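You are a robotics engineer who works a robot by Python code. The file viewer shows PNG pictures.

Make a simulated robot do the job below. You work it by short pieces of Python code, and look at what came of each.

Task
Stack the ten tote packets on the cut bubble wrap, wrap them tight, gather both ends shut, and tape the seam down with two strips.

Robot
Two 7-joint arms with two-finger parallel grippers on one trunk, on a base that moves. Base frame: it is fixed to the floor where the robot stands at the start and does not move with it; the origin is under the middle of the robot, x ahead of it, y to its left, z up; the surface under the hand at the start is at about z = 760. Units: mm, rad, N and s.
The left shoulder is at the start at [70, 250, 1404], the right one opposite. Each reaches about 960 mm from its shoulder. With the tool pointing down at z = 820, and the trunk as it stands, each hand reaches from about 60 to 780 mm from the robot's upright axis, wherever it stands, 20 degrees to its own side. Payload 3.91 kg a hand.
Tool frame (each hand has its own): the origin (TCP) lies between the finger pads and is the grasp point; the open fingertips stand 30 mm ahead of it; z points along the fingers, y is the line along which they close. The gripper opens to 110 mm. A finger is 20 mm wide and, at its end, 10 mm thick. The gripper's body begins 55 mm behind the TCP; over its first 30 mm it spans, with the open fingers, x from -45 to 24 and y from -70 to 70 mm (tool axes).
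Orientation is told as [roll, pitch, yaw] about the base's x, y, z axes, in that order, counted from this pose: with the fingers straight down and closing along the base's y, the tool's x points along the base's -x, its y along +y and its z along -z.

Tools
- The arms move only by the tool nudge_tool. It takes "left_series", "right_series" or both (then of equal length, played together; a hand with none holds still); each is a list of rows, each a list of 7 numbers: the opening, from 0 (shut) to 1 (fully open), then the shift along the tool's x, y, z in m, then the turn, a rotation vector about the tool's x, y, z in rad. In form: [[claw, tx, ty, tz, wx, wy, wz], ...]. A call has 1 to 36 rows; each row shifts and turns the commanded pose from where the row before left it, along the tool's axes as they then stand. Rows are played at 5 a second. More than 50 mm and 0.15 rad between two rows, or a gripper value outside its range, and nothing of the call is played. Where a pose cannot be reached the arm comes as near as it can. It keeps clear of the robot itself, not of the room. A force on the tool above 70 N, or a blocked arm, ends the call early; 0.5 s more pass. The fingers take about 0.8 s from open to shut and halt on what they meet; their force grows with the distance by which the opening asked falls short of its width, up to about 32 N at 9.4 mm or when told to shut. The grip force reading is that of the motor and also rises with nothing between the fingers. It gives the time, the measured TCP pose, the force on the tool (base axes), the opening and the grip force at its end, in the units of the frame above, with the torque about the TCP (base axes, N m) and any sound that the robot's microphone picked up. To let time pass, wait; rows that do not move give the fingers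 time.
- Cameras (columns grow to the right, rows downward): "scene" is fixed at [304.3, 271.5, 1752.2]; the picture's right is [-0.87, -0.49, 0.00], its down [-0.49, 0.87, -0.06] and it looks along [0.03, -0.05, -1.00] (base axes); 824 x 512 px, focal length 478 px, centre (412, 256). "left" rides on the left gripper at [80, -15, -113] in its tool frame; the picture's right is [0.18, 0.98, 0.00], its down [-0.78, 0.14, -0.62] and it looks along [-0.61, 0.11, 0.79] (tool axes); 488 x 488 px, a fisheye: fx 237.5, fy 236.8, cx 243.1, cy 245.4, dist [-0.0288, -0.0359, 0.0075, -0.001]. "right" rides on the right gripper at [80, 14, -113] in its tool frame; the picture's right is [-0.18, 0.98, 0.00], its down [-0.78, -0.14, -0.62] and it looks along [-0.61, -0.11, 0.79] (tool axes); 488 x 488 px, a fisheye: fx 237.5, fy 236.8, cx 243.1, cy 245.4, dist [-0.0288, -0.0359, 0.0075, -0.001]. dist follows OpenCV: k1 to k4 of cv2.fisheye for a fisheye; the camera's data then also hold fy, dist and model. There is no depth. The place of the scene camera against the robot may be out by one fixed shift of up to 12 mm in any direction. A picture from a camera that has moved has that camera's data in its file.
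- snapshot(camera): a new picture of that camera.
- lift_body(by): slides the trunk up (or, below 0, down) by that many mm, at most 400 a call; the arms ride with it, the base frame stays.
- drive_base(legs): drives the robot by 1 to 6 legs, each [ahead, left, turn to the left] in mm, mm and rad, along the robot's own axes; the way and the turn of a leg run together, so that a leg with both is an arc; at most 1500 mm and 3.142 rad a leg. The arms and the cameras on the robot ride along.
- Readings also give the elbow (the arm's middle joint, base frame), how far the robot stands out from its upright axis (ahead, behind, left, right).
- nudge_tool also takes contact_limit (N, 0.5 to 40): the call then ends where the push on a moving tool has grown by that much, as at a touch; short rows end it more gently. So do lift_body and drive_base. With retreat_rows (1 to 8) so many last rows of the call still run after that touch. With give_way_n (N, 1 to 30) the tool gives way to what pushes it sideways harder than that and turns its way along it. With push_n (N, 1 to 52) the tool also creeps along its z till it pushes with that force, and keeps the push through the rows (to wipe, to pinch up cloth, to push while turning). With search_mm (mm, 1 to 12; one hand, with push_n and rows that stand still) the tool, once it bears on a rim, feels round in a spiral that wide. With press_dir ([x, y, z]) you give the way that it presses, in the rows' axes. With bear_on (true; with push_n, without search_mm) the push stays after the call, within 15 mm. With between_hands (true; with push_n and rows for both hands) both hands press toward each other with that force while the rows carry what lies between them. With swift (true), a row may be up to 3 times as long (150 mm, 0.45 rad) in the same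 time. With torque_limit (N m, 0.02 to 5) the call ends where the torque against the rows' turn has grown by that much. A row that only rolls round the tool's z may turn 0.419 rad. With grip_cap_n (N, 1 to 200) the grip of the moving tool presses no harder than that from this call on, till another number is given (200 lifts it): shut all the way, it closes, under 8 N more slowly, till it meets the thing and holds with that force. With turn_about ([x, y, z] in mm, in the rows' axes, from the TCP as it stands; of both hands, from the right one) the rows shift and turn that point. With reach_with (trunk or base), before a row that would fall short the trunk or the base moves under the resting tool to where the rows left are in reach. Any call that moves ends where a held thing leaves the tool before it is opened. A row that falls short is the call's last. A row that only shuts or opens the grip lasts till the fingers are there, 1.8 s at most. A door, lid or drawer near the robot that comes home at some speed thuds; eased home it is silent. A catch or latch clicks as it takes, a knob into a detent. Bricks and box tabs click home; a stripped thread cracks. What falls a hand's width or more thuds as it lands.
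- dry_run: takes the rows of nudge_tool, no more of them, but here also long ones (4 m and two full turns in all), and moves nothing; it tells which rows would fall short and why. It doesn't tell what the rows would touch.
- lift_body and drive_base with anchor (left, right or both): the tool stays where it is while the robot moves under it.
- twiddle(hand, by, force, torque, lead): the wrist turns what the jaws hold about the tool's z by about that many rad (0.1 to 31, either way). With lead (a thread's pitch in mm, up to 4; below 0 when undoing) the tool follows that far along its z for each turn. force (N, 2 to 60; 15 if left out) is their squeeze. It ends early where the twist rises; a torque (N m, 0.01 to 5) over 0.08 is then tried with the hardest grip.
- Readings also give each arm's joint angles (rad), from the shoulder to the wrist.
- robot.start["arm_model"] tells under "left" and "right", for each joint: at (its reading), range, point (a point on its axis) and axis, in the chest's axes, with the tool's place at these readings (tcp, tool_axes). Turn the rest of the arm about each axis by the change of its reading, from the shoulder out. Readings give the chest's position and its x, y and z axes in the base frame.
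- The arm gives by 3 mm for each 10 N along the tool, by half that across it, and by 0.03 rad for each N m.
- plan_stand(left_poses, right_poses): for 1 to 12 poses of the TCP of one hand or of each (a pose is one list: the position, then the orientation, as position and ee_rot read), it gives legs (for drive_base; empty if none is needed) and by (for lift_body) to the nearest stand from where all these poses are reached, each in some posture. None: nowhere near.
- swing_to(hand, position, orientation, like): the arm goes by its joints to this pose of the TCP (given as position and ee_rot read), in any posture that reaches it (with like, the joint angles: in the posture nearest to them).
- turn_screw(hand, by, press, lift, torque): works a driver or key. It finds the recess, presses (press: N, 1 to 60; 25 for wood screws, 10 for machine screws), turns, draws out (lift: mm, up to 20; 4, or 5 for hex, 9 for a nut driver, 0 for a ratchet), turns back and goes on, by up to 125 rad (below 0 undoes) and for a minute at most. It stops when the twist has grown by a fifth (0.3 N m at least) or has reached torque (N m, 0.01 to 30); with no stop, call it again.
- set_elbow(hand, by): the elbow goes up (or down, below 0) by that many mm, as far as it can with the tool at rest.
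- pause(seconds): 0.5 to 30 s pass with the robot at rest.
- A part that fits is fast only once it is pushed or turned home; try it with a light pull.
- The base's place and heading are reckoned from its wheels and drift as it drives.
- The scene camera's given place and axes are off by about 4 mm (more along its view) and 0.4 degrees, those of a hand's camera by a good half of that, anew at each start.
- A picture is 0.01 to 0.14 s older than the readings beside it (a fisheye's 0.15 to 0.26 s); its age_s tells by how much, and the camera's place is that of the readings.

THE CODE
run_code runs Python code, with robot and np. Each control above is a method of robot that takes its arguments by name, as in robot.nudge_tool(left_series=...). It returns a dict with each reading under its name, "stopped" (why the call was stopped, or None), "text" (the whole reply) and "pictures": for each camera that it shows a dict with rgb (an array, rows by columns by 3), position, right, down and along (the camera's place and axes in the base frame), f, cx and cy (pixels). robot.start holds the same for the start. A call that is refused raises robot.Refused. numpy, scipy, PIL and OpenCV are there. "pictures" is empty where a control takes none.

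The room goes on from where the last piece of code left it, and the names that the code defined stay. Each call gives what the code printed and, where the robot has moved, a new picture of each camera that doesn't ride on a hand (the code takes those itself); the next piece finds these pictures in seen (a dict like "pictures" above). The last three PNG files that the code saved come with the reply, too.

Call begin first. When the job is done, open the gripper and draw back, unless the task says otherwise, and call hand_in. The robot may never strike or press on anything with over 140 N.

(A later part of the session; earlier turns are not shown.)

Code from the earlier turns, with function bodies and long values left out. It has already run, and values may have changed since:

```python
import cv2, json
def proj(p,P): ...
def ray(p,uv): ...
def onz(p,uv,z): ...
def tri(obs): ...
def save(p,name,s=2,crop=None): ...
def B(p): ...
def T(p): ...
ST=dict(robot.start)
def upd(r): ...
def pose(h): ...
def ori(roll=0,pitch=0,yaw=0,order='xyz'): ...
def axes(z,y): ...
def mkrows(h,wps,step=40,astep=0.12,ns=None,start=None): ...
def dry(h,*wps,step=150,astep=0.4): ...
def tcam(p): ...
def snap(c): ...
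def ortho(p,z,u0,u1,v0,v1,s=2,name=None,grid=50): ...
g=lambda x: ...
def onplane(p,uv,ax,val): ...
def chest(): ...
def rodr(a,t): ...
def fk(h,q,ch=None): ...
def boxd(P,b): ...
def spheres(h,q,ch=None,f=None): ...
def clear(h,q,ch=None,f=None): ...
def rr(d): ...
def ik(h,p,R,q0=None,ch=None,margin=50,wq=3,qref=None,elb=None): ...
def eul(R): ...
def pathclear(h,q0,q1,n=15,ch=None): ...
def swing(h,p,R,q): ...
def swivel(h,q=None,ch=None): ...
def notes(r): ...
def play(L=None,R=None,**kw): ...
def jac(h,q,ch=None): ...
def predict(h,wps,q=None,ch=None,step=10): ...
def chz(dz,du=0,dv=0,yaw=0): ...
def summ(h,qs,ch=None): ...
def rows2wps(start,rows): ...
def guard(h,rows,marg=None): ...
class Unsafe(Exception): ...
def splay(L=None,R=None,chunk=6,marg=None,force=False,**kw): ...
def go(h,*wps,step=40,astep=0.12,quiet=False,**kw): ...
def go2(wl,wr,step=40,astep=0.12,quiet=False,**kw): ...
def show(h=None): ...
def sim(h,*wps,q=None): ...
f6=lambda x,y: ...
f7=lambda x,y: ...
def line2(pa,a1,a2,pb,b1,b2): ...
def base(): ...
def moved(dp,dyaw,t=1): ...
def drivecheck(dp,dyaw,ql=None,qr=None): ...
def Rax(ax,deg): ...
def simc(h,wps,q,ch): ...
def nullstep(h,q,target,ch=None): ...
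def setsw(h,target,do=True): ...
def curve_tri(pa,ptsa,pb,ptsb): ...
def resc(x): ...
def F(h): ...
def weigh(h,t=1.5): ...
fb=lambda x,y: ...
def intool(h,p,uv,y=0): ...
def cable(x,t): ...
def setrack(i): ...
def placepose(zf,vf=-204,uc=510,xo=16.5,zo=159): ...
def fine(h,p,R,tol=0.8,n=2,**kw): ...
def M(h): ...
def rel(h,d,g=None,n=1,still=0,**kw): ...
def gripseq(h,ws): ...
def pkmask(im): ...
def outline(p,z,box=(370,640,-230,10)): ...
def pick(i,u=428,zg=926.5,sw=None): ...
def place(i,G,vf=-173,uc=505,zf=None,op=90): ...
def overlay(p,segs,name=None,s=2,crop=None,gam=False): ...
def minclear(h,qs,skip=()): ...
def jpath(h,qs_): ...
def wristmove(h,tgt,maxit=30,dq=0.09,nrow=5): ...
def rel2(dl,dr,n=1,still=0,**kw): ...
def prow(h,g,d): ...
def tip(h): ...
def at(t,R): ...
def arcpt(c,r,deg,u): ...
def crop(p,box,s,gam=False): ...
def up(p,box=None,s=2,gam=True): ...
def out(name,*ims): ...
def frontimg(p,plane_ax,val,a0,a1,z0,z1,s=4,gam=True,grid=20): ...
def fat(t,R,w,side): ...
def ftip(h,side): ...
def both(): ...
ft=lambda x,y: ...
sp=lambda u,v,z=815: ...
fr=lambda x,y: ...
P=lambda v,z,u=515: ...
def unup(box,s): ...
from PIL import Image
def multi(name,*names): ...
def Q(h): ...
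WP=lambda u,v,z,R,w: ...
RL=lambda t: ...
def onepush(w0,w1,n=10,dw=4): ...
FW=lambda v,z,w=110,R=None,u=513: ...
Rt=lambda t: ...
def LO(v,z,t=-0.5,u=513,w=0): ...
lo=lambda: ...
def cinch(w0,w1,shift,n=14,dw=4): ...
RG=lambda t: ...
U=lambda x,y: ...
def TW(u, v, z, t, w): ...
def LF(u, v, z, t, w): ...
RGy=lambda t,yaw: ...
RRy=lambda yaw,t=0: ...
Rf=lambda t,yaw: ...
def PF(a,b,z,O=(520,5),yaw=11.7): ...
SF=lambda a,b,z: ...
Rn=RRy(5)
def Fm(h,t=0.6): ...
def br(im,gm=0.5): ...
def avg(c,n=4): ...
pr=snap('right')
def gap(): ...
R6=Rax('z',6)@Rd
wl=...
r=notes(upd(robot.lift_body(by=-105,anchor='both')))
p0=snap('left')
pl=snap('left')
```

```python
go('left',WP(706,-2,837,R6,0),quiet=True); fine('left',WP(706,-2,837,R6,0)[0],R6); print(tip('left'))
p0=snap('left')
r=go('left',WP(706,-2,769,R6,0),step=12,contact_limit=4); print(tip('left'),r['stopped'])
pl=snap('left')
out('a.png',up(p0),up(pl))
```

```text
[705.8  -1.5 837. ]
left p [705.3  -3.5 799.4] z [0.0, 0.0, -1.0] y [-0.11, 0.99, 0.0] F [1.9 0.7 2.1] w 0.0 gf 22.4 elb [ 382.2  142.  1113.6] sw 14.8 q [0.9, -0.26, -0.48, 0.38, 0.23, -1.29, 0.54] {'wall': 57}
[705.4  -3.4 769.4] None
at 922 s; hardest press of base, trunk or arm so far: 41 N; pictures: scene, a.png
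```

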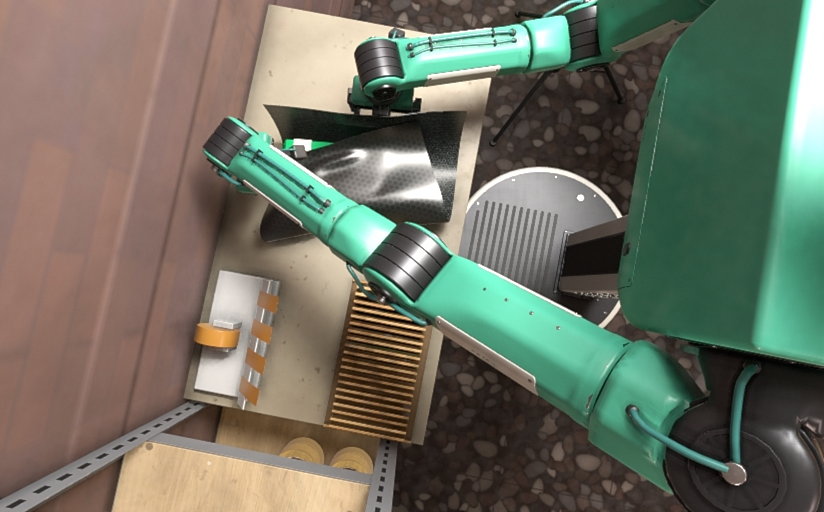

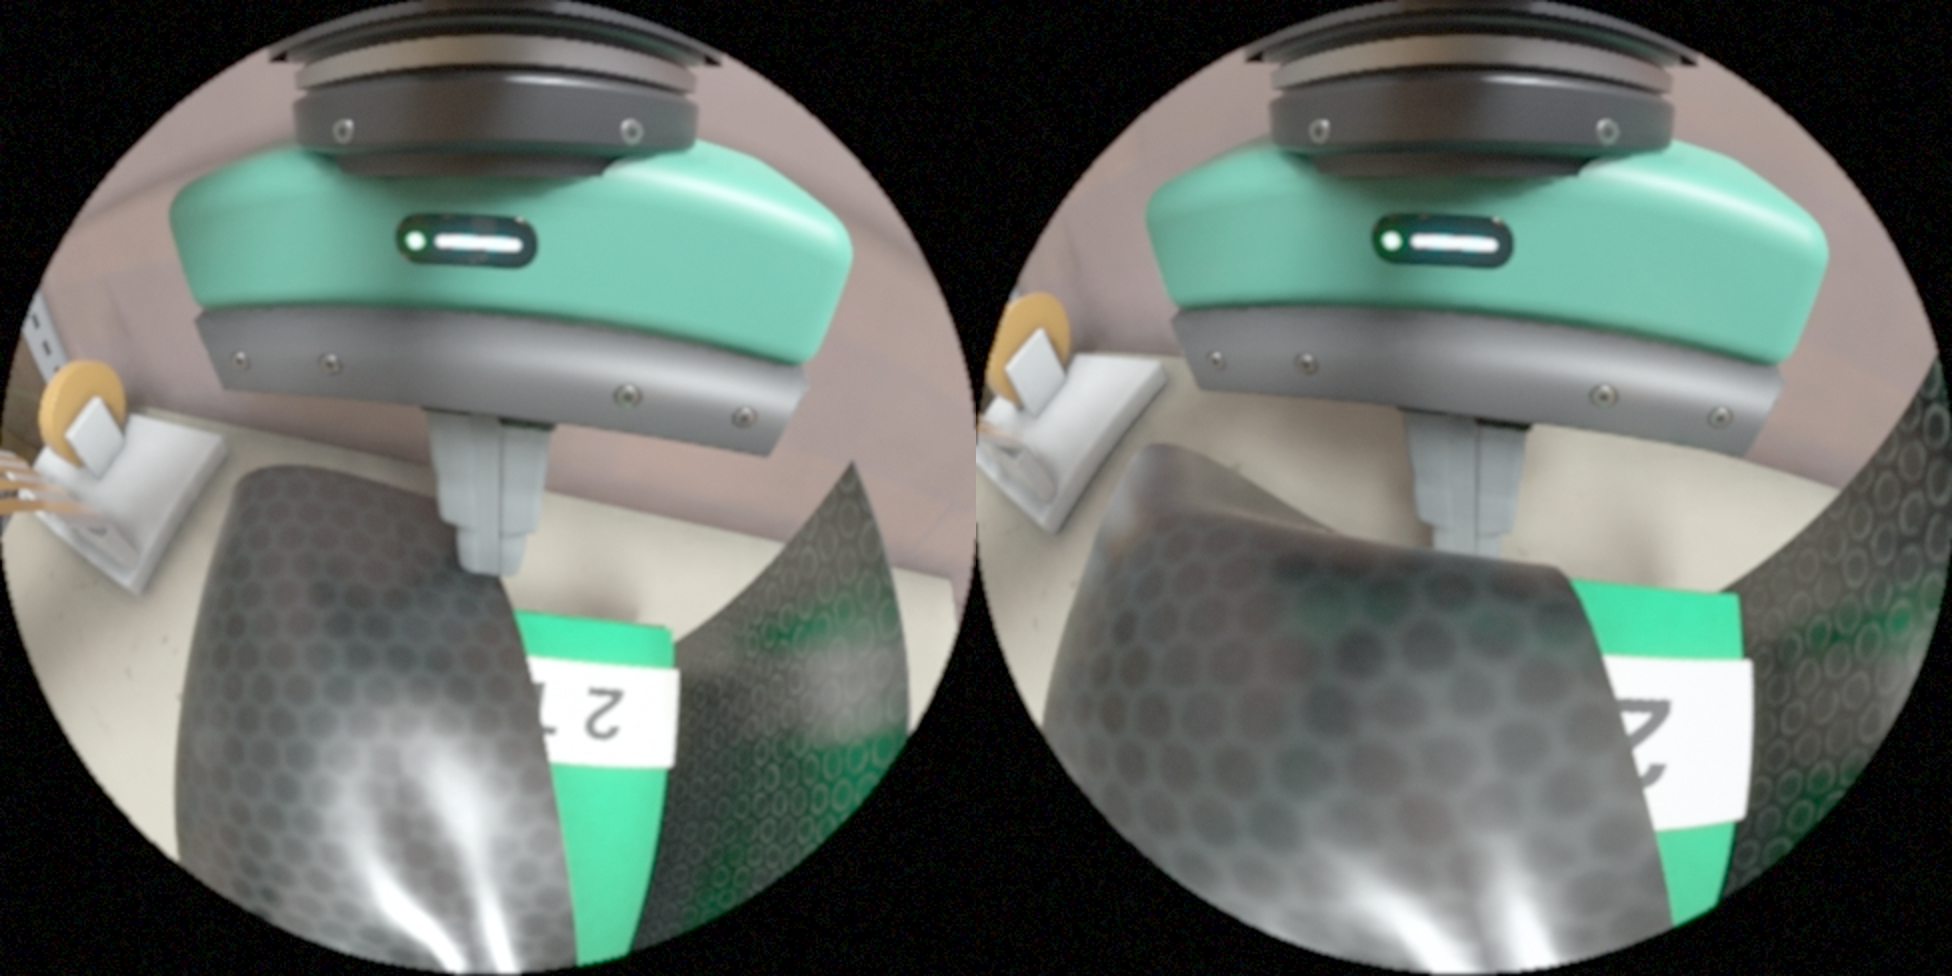

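```python
go('left',WP(709,-2,800,R6,0),WP(709,-2,890,R6,0),step=25)
robot.pause(seconds=1)
pl=snap('left'); ps=snap('scene')
out('a.png',up(pl),ortho(ps,835,250,800,-250,250,1.7))
```

```text
left p [710.   -1.  920.4] z [0.0, 0.0, -1.0] y [-0.11, 0.99, 0.0] F [ 0.6 -0.7 -0.1] w 0.0 gf 21.7 elb [ 378.7  171.6 1095.4] sw 16.2 q [0.85, -0.18, -0.5, 0.85, 0.26, -1.67, 0.6] {'wall': 53}
at 925 s; hardest press of base, trunk or arm so far: 41 N; pictures: scene, a.png
```

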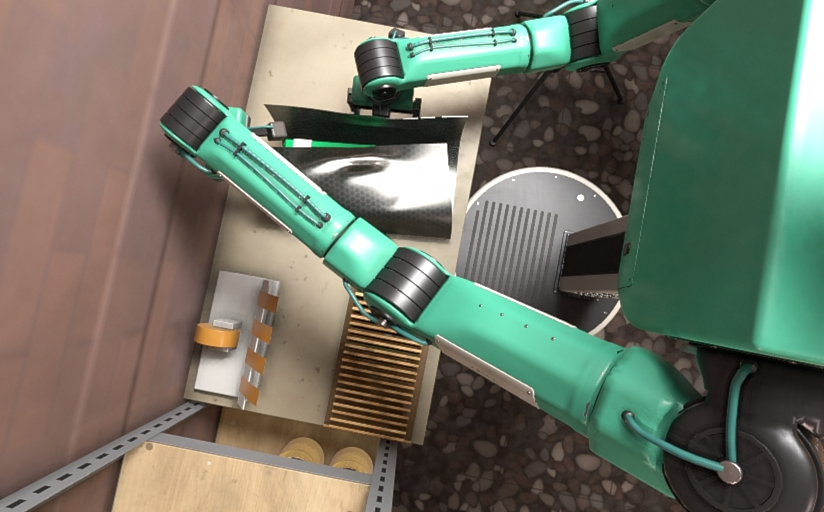

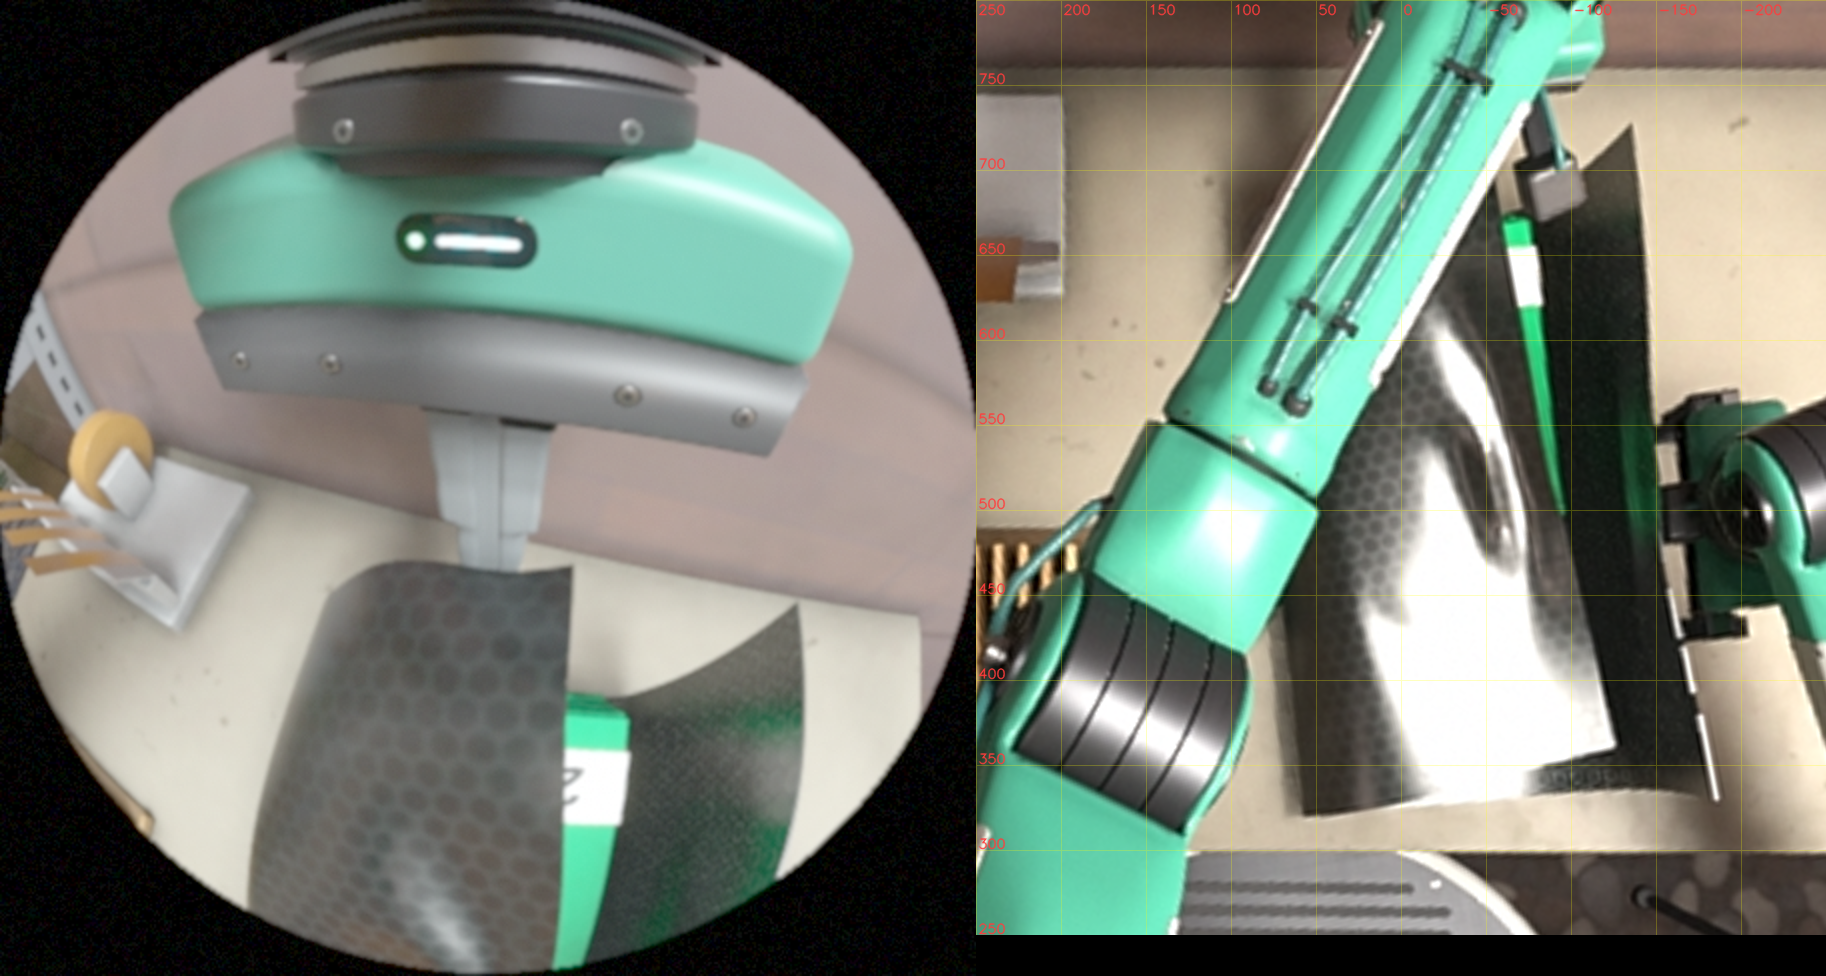

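```python
go('left',WP(730,0,900,Rf(8,6),0),WP(730,-20,925,Rf(10,6),0),step=20)
robot.pause(seconds=1)
pl=avg('left',2); ps=snap('scene')
out('a.png',up(pl),br(ortho(pl,832,520,780,-160,100,3.4),0.6))
```

```text
left p [722.7 -19.8 956.2] z [0.17, 0.02, -0.99] y [-0.1, 0.99, -0.0] F [-0.9  0.1 -0.8] w 0.0 gf 21.4 elb [ 374.2  166.7 1091.6] sw 17.4 q [0.84, -0.18, -0.55, 0.96, 0.19, -1.63, 0.65] {'wall': 55}
at 929 s; hardest press of base, trunk or arm so far: 41 N; pictures: scene, a.png
```

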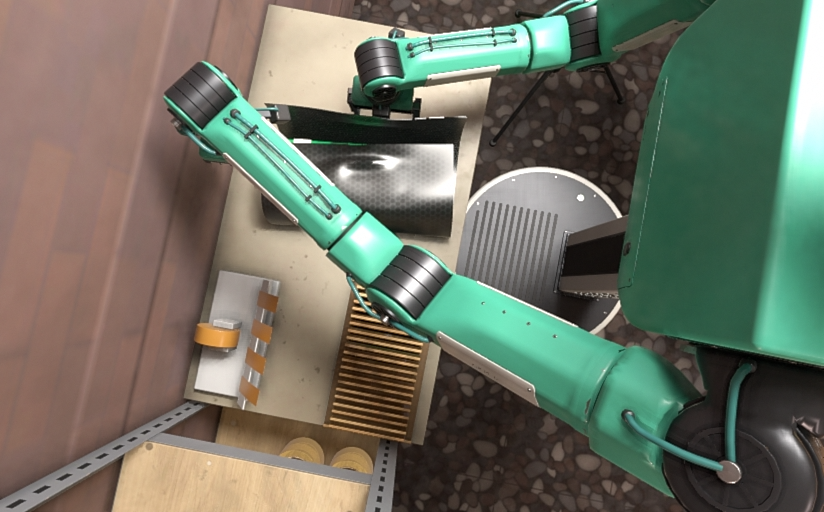

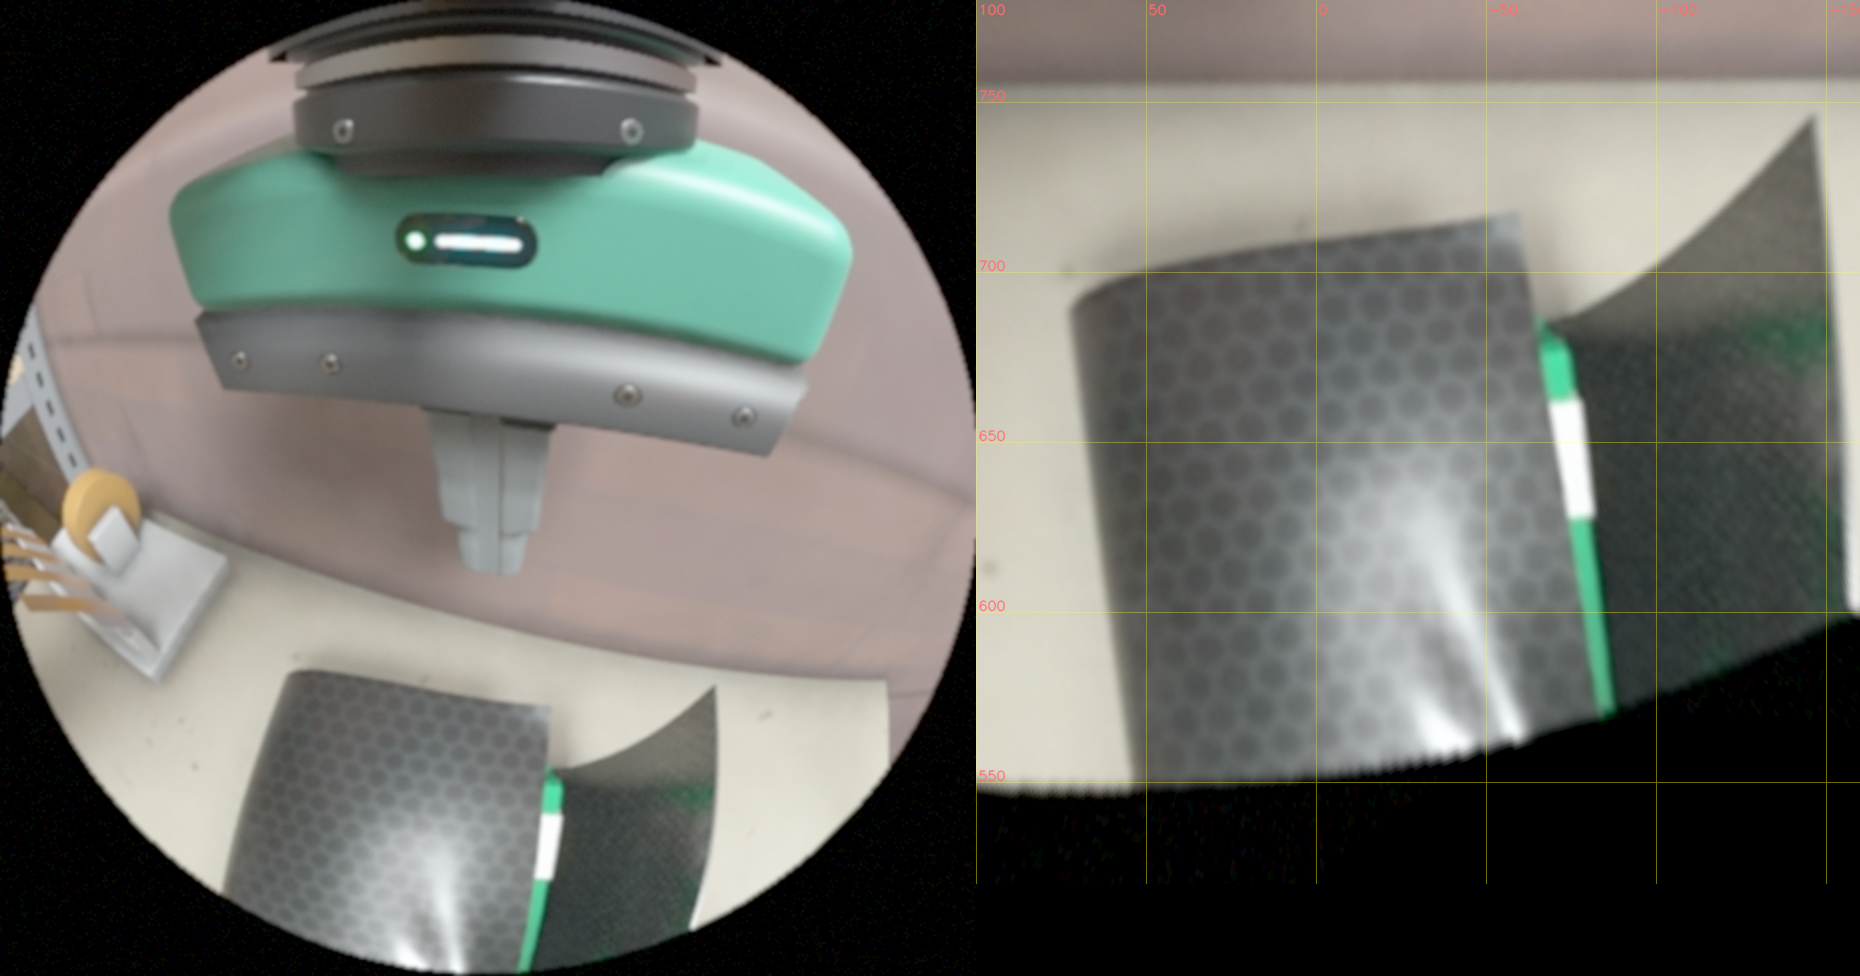

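```python
R12=Rf(14,6)
wl=[WP(712,-79,880,R12,0),WP(712,-79,812,R12,0),WP(714,-55,790,R12,0),WP(712,-30,771,R12,0),WP(710,-2,771,R12,0)]
sim('left',*wl)
go('left',wl[0],quiet=True); fine('left',wl[0][0],R12)
r=go('left',wl[1],step=15,contact_limit=3); print(tip('left'),r['stopped'])
p0=snap('left')
r=go('left',wl[2],step=10,contact_limit=3); print(tip('left'),r['stopped'])
pl=snap('left')
out('a.png',up(p0),up(pl))
```

```text
left {'wall': 55} lim [1.87, 0.1, 1.94, 0.58, 2.67, 0.38, 2.26] q [0.72, -0.16, -0.61, 0.75, 0.13, -1.24, 0.67] elb [ 340.   171.3 1053.8] 18.3
left p [705.2 -81.5 839.7] z [0.24, 0.03, -0.97] y [-0.11, 0.99, 0.0] F [-0.  -0.6  0. ] w 0.0 gf 22.1 elb [ 353.   119.  1088.4] sw 15.8 q [0.8, -0.3, -0.61, 0.64, 0.08, -1.27, 0.75] {'wall': 78}
[712.4 -80.7 810.6] None
left p [708.2 -54.8 818.7] z [0.24, 0.03, -0.97] y [-0.1, 0.99, 0.0] F [ 0.2  0.5 -0.1] w 0.0 gf 23.0 elb [ 348.5  134.2 1077.6] sw 16.2 q [0.78, -0.26, -0.61, 0.64, 0.09, -1.24, 0.72] {'wall': 77}
[715.4 -54.  789.6] None
at 936 s; hardest press of base, trunk or arm so far: 41 N; pictures: scene, a.png
```

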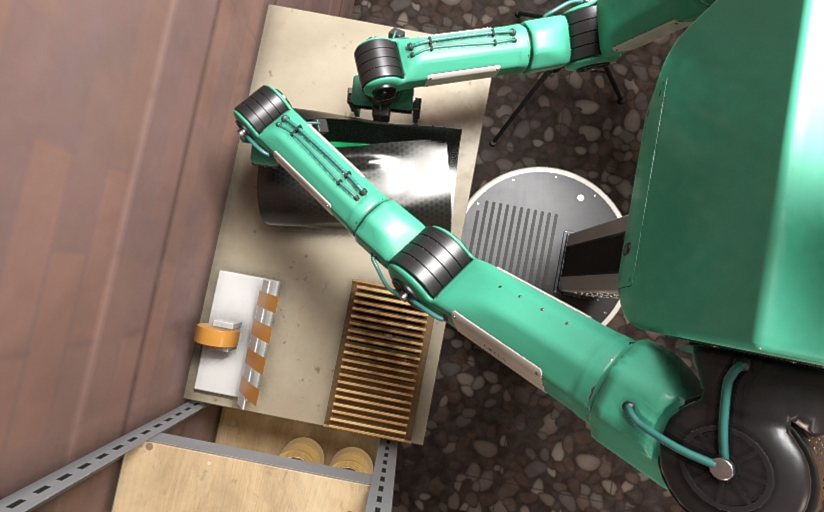

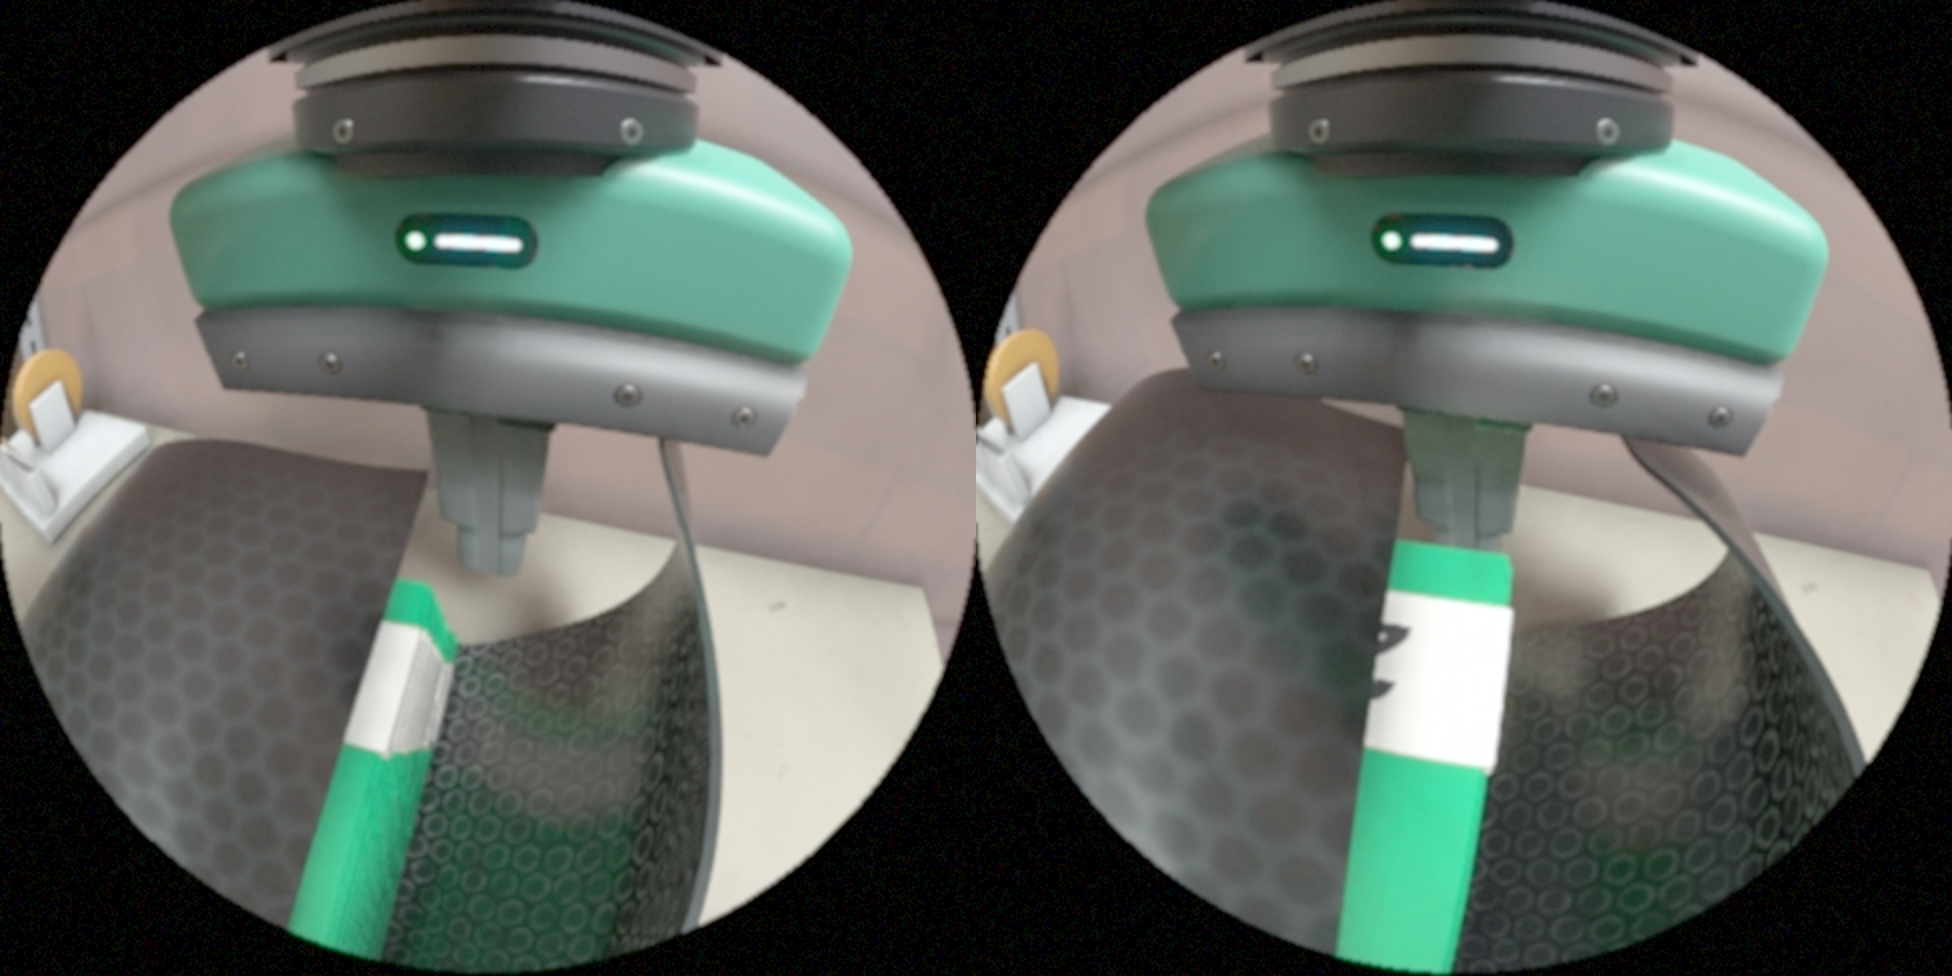

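```python
r=go('left',WP(711,-30,779,R12,0),WP(707,-3,772,R12,0),step=10,contact_limit=4); print(tip('left'),r['stopped'])
pl=snap('left'); ps=snap('scene')
out('a.png',up(pl),ortho(ps,835,250,800,-250,250,1.7))
```

```text
left p [699.1  -2.3 802.6] z [0.24, 0.02, -0.97] y [-0.1, 0.99, 0.0] F [ 0.9  0.1 -0.2] w 0.0 gf 22.3 elb [ 330.8  175.9 1045.4] sw 16.9 q [0.69, -0.16, -0.59, 0.8, 0.1, -1.27, 0.67] {}
[706.3  -1.6 773.5] None
at 939 s; hardest press of base, trunk or arm so far: 41 N; pictures: scene, a.png
```

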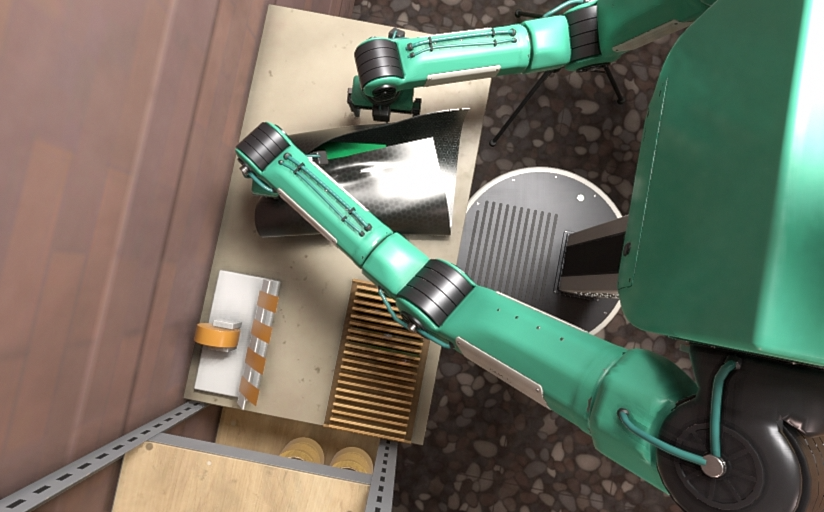

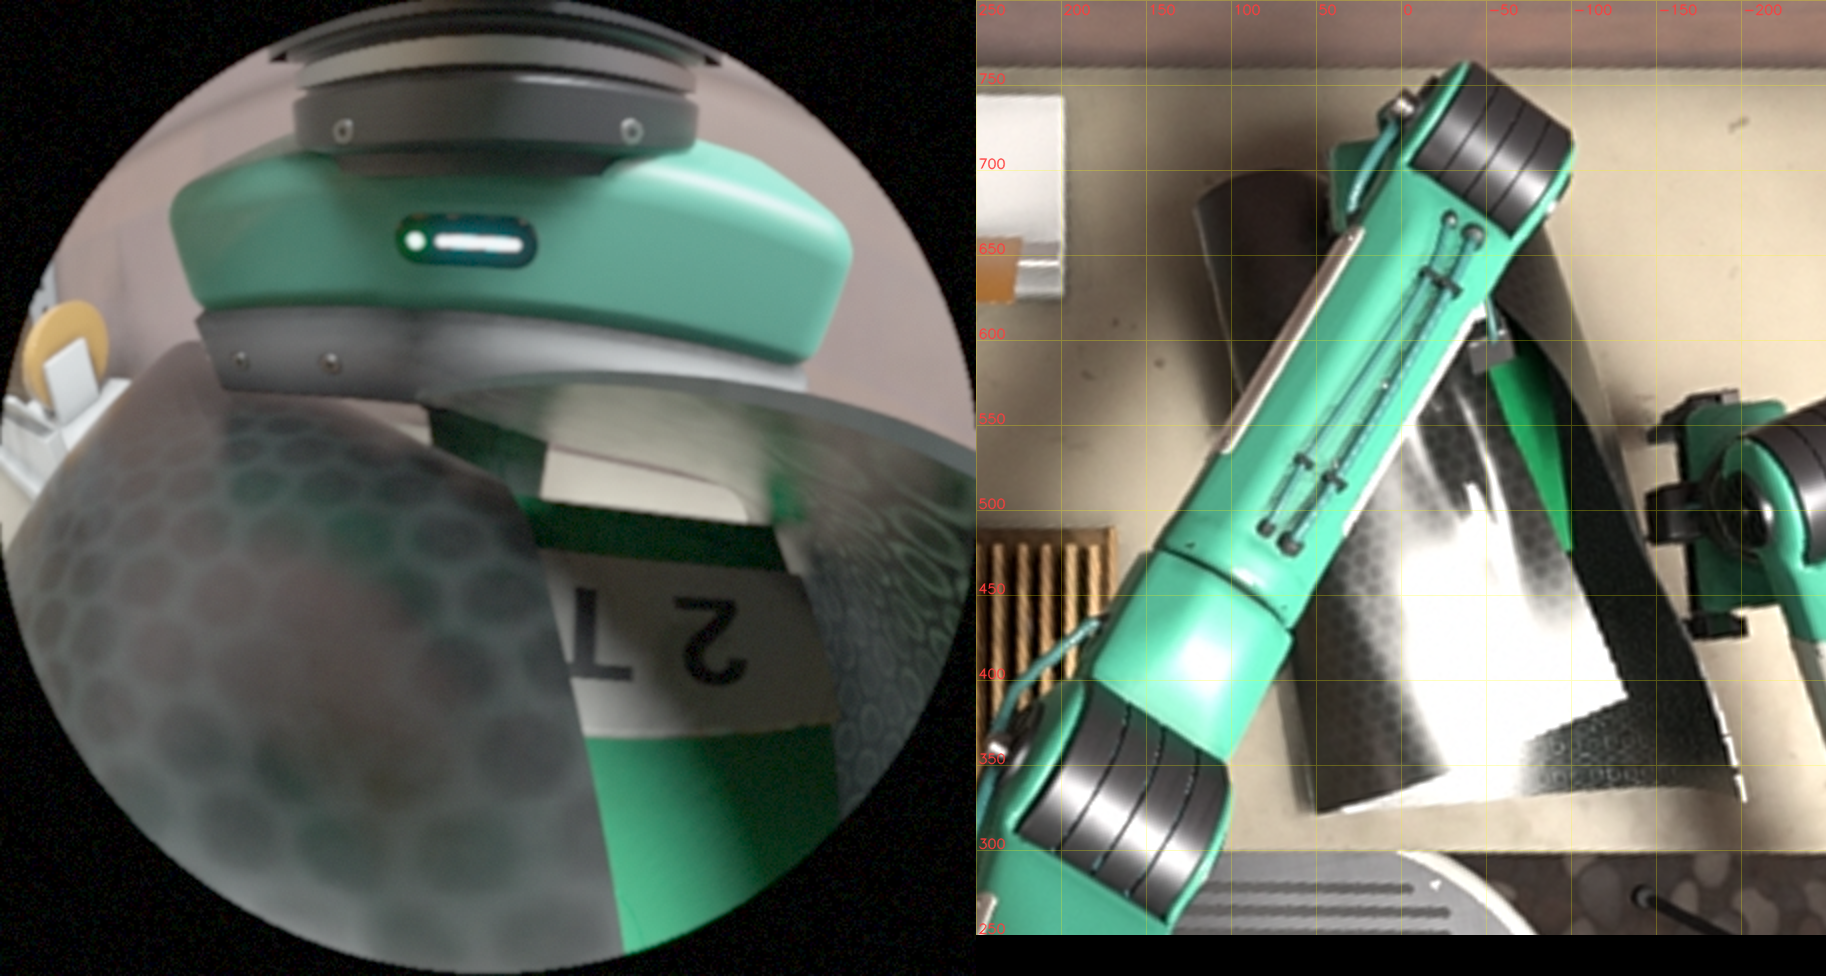

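```python
go('left',WP(716,-12,790,R12,0),WP(722,-35,830,R12,0),WP(728,-45,880,R12,0),WP(728,-30,930,R12,0),step=15)
robot.pause(seconds=1)
pl=avg('left',2); ps=snap('scene')
out('a.png',up(pl),ortho(ps,835,250,800,-250,250,1.7))
```

```text
left p [720.6 -30.6 957.1] z [0.24, 0.02, -0.97] y [-0.1, 0.99, 0.0] F [0.4 0.6 0.2] w 0.0 gf 22.1 elb [ 366.4  167.1 1081.3] sw 17.6 q [0.81, -0.18, -0.57, 1.01, 0.14, -1.6, 0.68] {'wall': 65}
at 945 s; hardest press of base, trunk or arm so far: 41 N; pictures: scene, a.png
```

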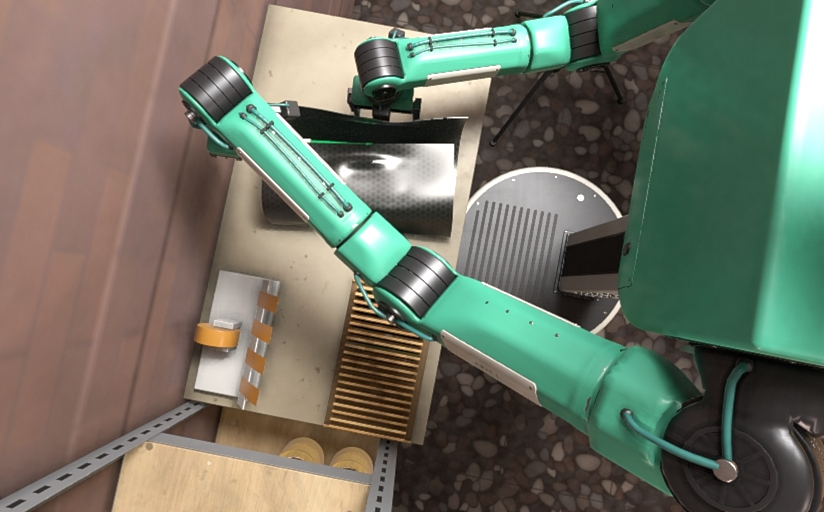

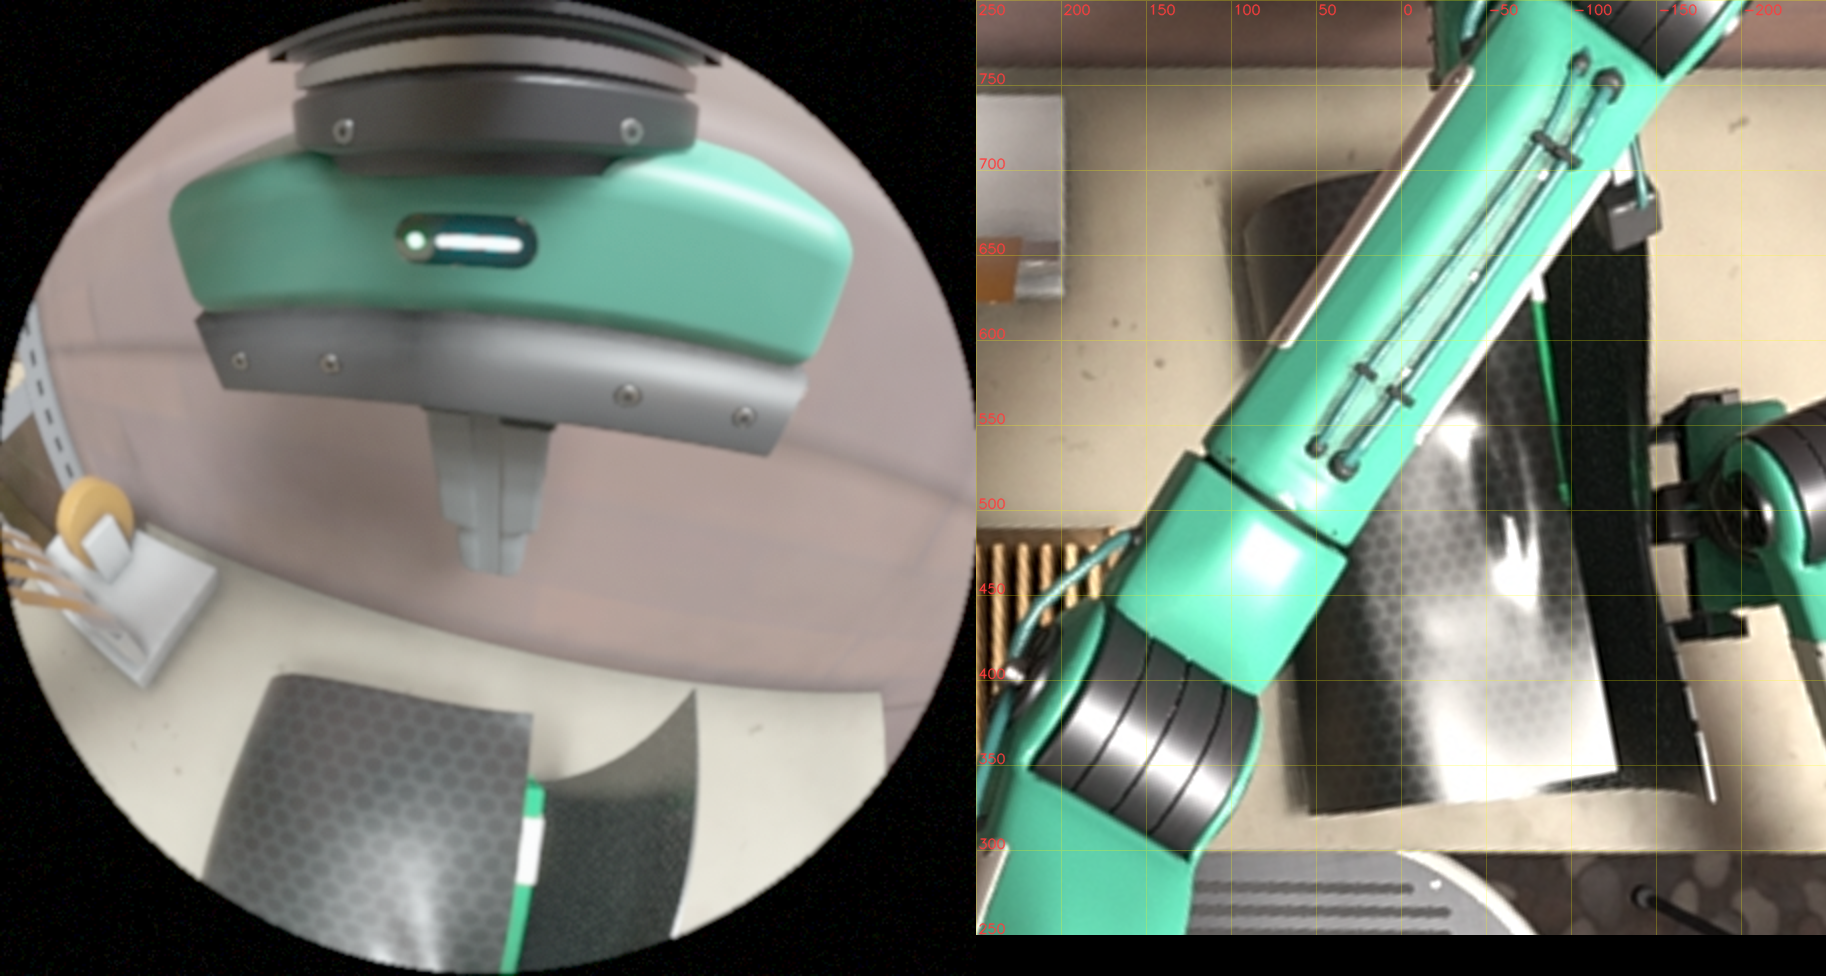

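```python
wl=[(np.array([600,120,980.]),Rf(15,6),40),(np.array([500,170,980.]),Rf(15,0),40)]
sim('left',*wl); go('left',*wl)
wr=[(SF(0,-130,803),Rn,110),(SF(10,-185,800),Rn,110)]
sim('right',*wr,(SF(30,-170,900),RRy(5,15),110))
go('right',*wr,step=20)
pr=snap('right'); ps=snap('scene')
out('a.png',up(pr),ortho(ps,835,250,800,-330,170,1.7))
```

```text
left {'wall': 65, 'rack': 108, 'divid': 108} lim [1.43, 0.22, 1.99, 0.44, 2.57, 0.06, 2.32] q [0.27, 0.29, -0.45, 2.08, 0.29, -1.94, 0.57] elb [191.8 354.9 973.5] 23.9
left p [497.1 168.4 983.3] z [0.26, -0.0, -0.96] y [-0.0, 1.0, -0.01] F [-1.2  0.2 -0.4] w 39.9 gf 0.1 elb [189.9 356.4 970. ] sw 23.7 q [0.27, 0.29, -0.45, 2.1, 0.29, -1.96, 0.59] {}
right {'soft': 49, 'soft2': 90, 'cable': 12} lim [1.33, 0.59, 2.17, 0.86, 2.28, 0.13, 1.6] q [0.34, 0.26, -0.15, 1.61, 0.58, -1.88, -1.4] elb [ 217.7 -350.8  979. ] 18.7
Traceback (most recent call last):
  File "code211", line 5, in <module>
    go('right',*wr,step=20)
    ~~^^^^^^^^^^^^^^^^^^^^^
  File "code17", line 39, in go
    r=splay(L=rows,**kw) if h=='left' else splay(R=rows,**kw)
                                           ~~~~~^^^^^^^^^^^^^
  File "code17", line 32, in splay
    if bad: raise Unsafe(f'{h} at row {i}/{n}: {bad}')
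            ^^^^^^^^^^^^^^^^^^^^^^^^^^^^^^^^^^^^^^^^^^
Unsafe: right at row 0/6: {'cable': 12}
at 948 s; hardest press of base, trunk or arm so far: 41 N; pictures: scene
```

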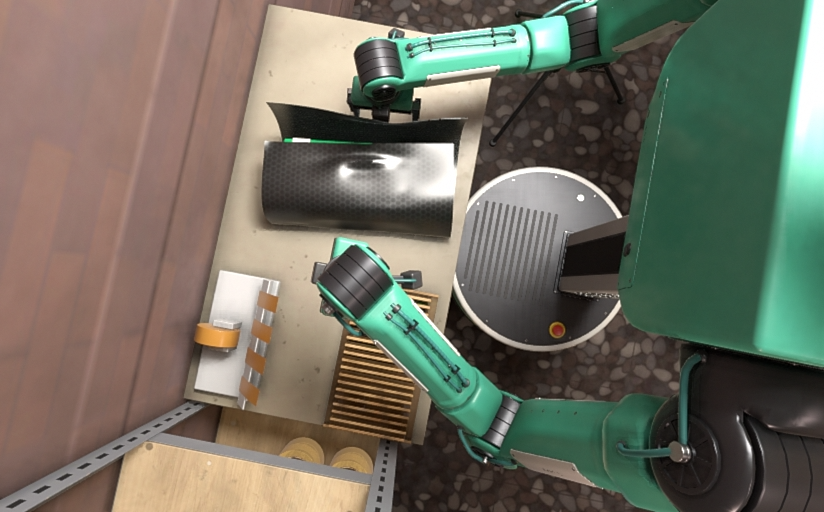

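```python
wr=[(SF(-30,-135,803),Rn,110),(SF(-30,-150,850),RRy(5,5),110),(SF(-10,-140,900),RRy(5,15),110)]
sim('right',*wr)
go('right',*wr,step=15)
robot.pause(seconds=0.8)
pr=avg('right',2); ps=snap('scene')
out('a.png',up(pr),ortho(ps,763,250,800,-330,170,1.7))
```

```text
right {'soft': 39, 'soft2': 90, 'cable': 59} lim [1.32, 0.59, 2.17, 0.76, 2.3, 0.1, 1.66] q [0.24, 0.23, -0.17, 1.75, 0.56, -1.9, -1.34] elb [ 183.1 -341.7  964.3] 17.4
right p [ 521.3 -223.9  901.1] z [-0.02, 0.26, -0.96] y [-1.0, -0.09, 0.0] F [ 0.  -0.5 -0.1] w 109.6 gf 0.0 elb [ 178.9 -361.1  967.7] sw 21.0 q [0.24, 0.28, -0.2, 1.77, 0.62, -1.88, -1.31] {'soft': 46, 'cable': 75}
at 952 s; hardest press of base, trunk or arm so far: 41 N; pictures: scene, a.png
```

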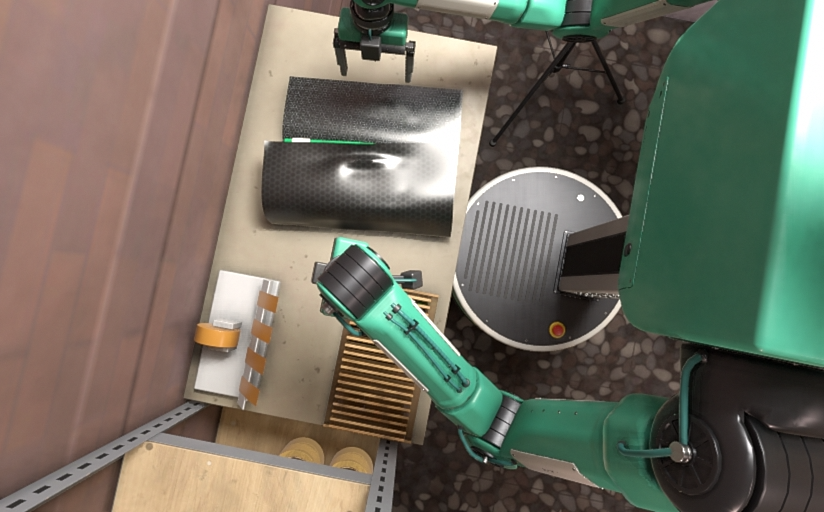

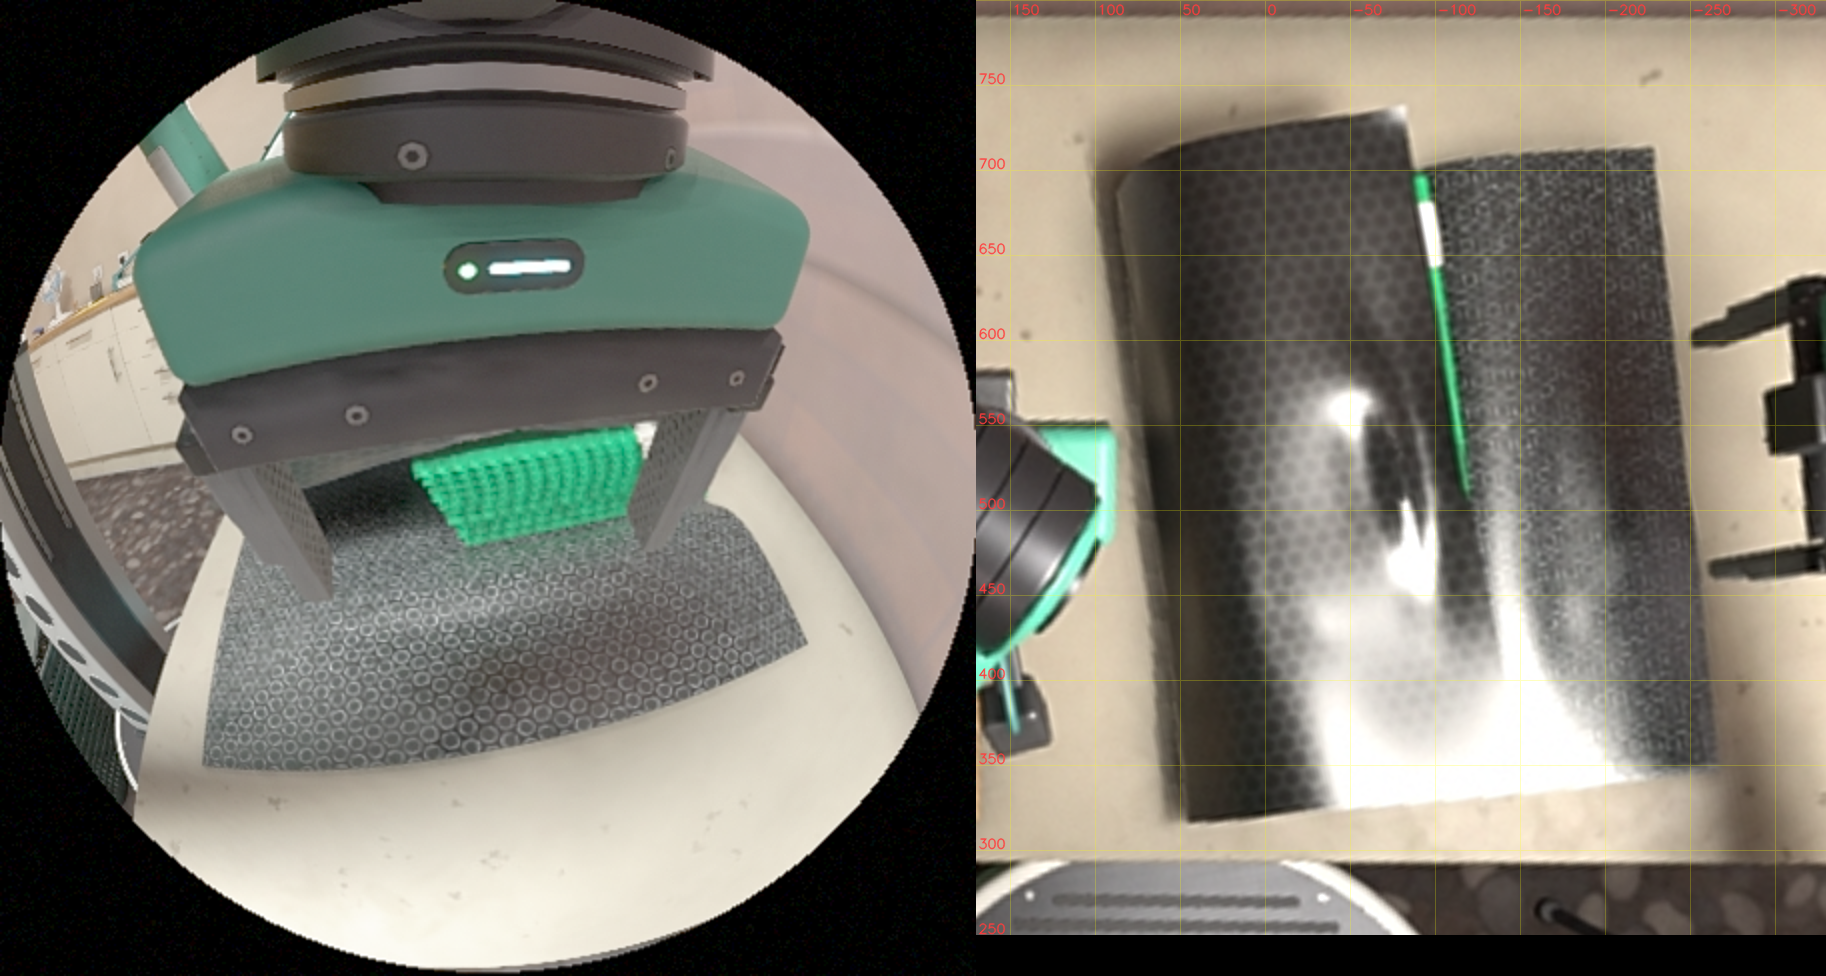

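```python
def sideimg(p,b,a0,a1,z0,z1,s=3,frame=None,grid=20,gam=True):
    frame=frame or SF
    aa=np.arange(a0,a1,1/s);zz=np.arange(z1,z0,-1/s)
    o=frame(0,b,0);ax=frame(1,b,0)-o
    Aa,Z=np.meshgrid(aa,zz);Pn=o+Aa[...,None]*ax+Z[...,None]*np.array([0,0,1.])
    uv=proj(p,Pn).astype(np.float32);im=cv2.remap(g(p['rgb']) if gam else p['rgb'],uv[...,0],uv[...,1],cv2.INTER_CUBIC);ov=im.copy()
    A=range(int(np.ceil(a0/grid))*grid,int(a1)+1,grid);Zs=range(int(np.ceil(z0/grid))*grid,int(z1)+1,grid)
    for a in A: x=int((a-a0)*s);cv2.line(ov,(x,0),(x,im.shape[0]),(255,255,0),1)
    for z in Zs: y=int((z1-z)*s);cv2.line(ov,(0,y),(im.shape[1],y),(255,255,0),1)
    im=cv2.addWeighted(im,0.8,ov,0.2,0)
    for a in A: cv2.putText(im,str(a),(int((a-a0)*s)+2,12),0,0.4,(255,40,40),1,cv2.LINE_AA)
    for z in Zs: cv2.putText(im,str(z),(2,int((z1-z)*s)-2),0,0.4,(255,40,40),1,cv2.LINE_AA)
    return im
prA=pr
wr=[(SF(70,-110,900),RRy(5,8),110)]
sim('right',*wr); go('right',*wr)
pr=avg('right',2); prB=pr
Image.fromarray(np.vstack([sideimg(prA,-7,-200,220,750,880,4),sideimg(prB,-7,-200,220,750,880,4)])).save('a.png')
out('b.png',up(pr))
```

```text
right {'soft': 46, 'soft2': 90, 'cable': 73} lim [1.39, 0.6, 2.22, 0.74, 2.24, 0.13, 1.7] q [0.46, 0.2, -0.34, 1.51, 0.48, -1.84, -1.28] elb [ 261.6 -324.2  994.1] 20.2
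right p [ 599.5 -183.8  900.4] z [-0.01, 0.14, -0.99] y [-1.0, -0.09, -0.0] F [ 0.1  0.2 -0.1] w 109.6 gf 0.1 elb [ 263.2 -334.8  997.2] sw 23.6 q [0.47, 0.24, -0.39, 1.53, 0.53, -1.83, -1.24] {'soft': 68, 'cable': 77}
at 953 s; hardest press of base, trunk or arm so far: 41 N; pictures: scene, a.png, b.png
```

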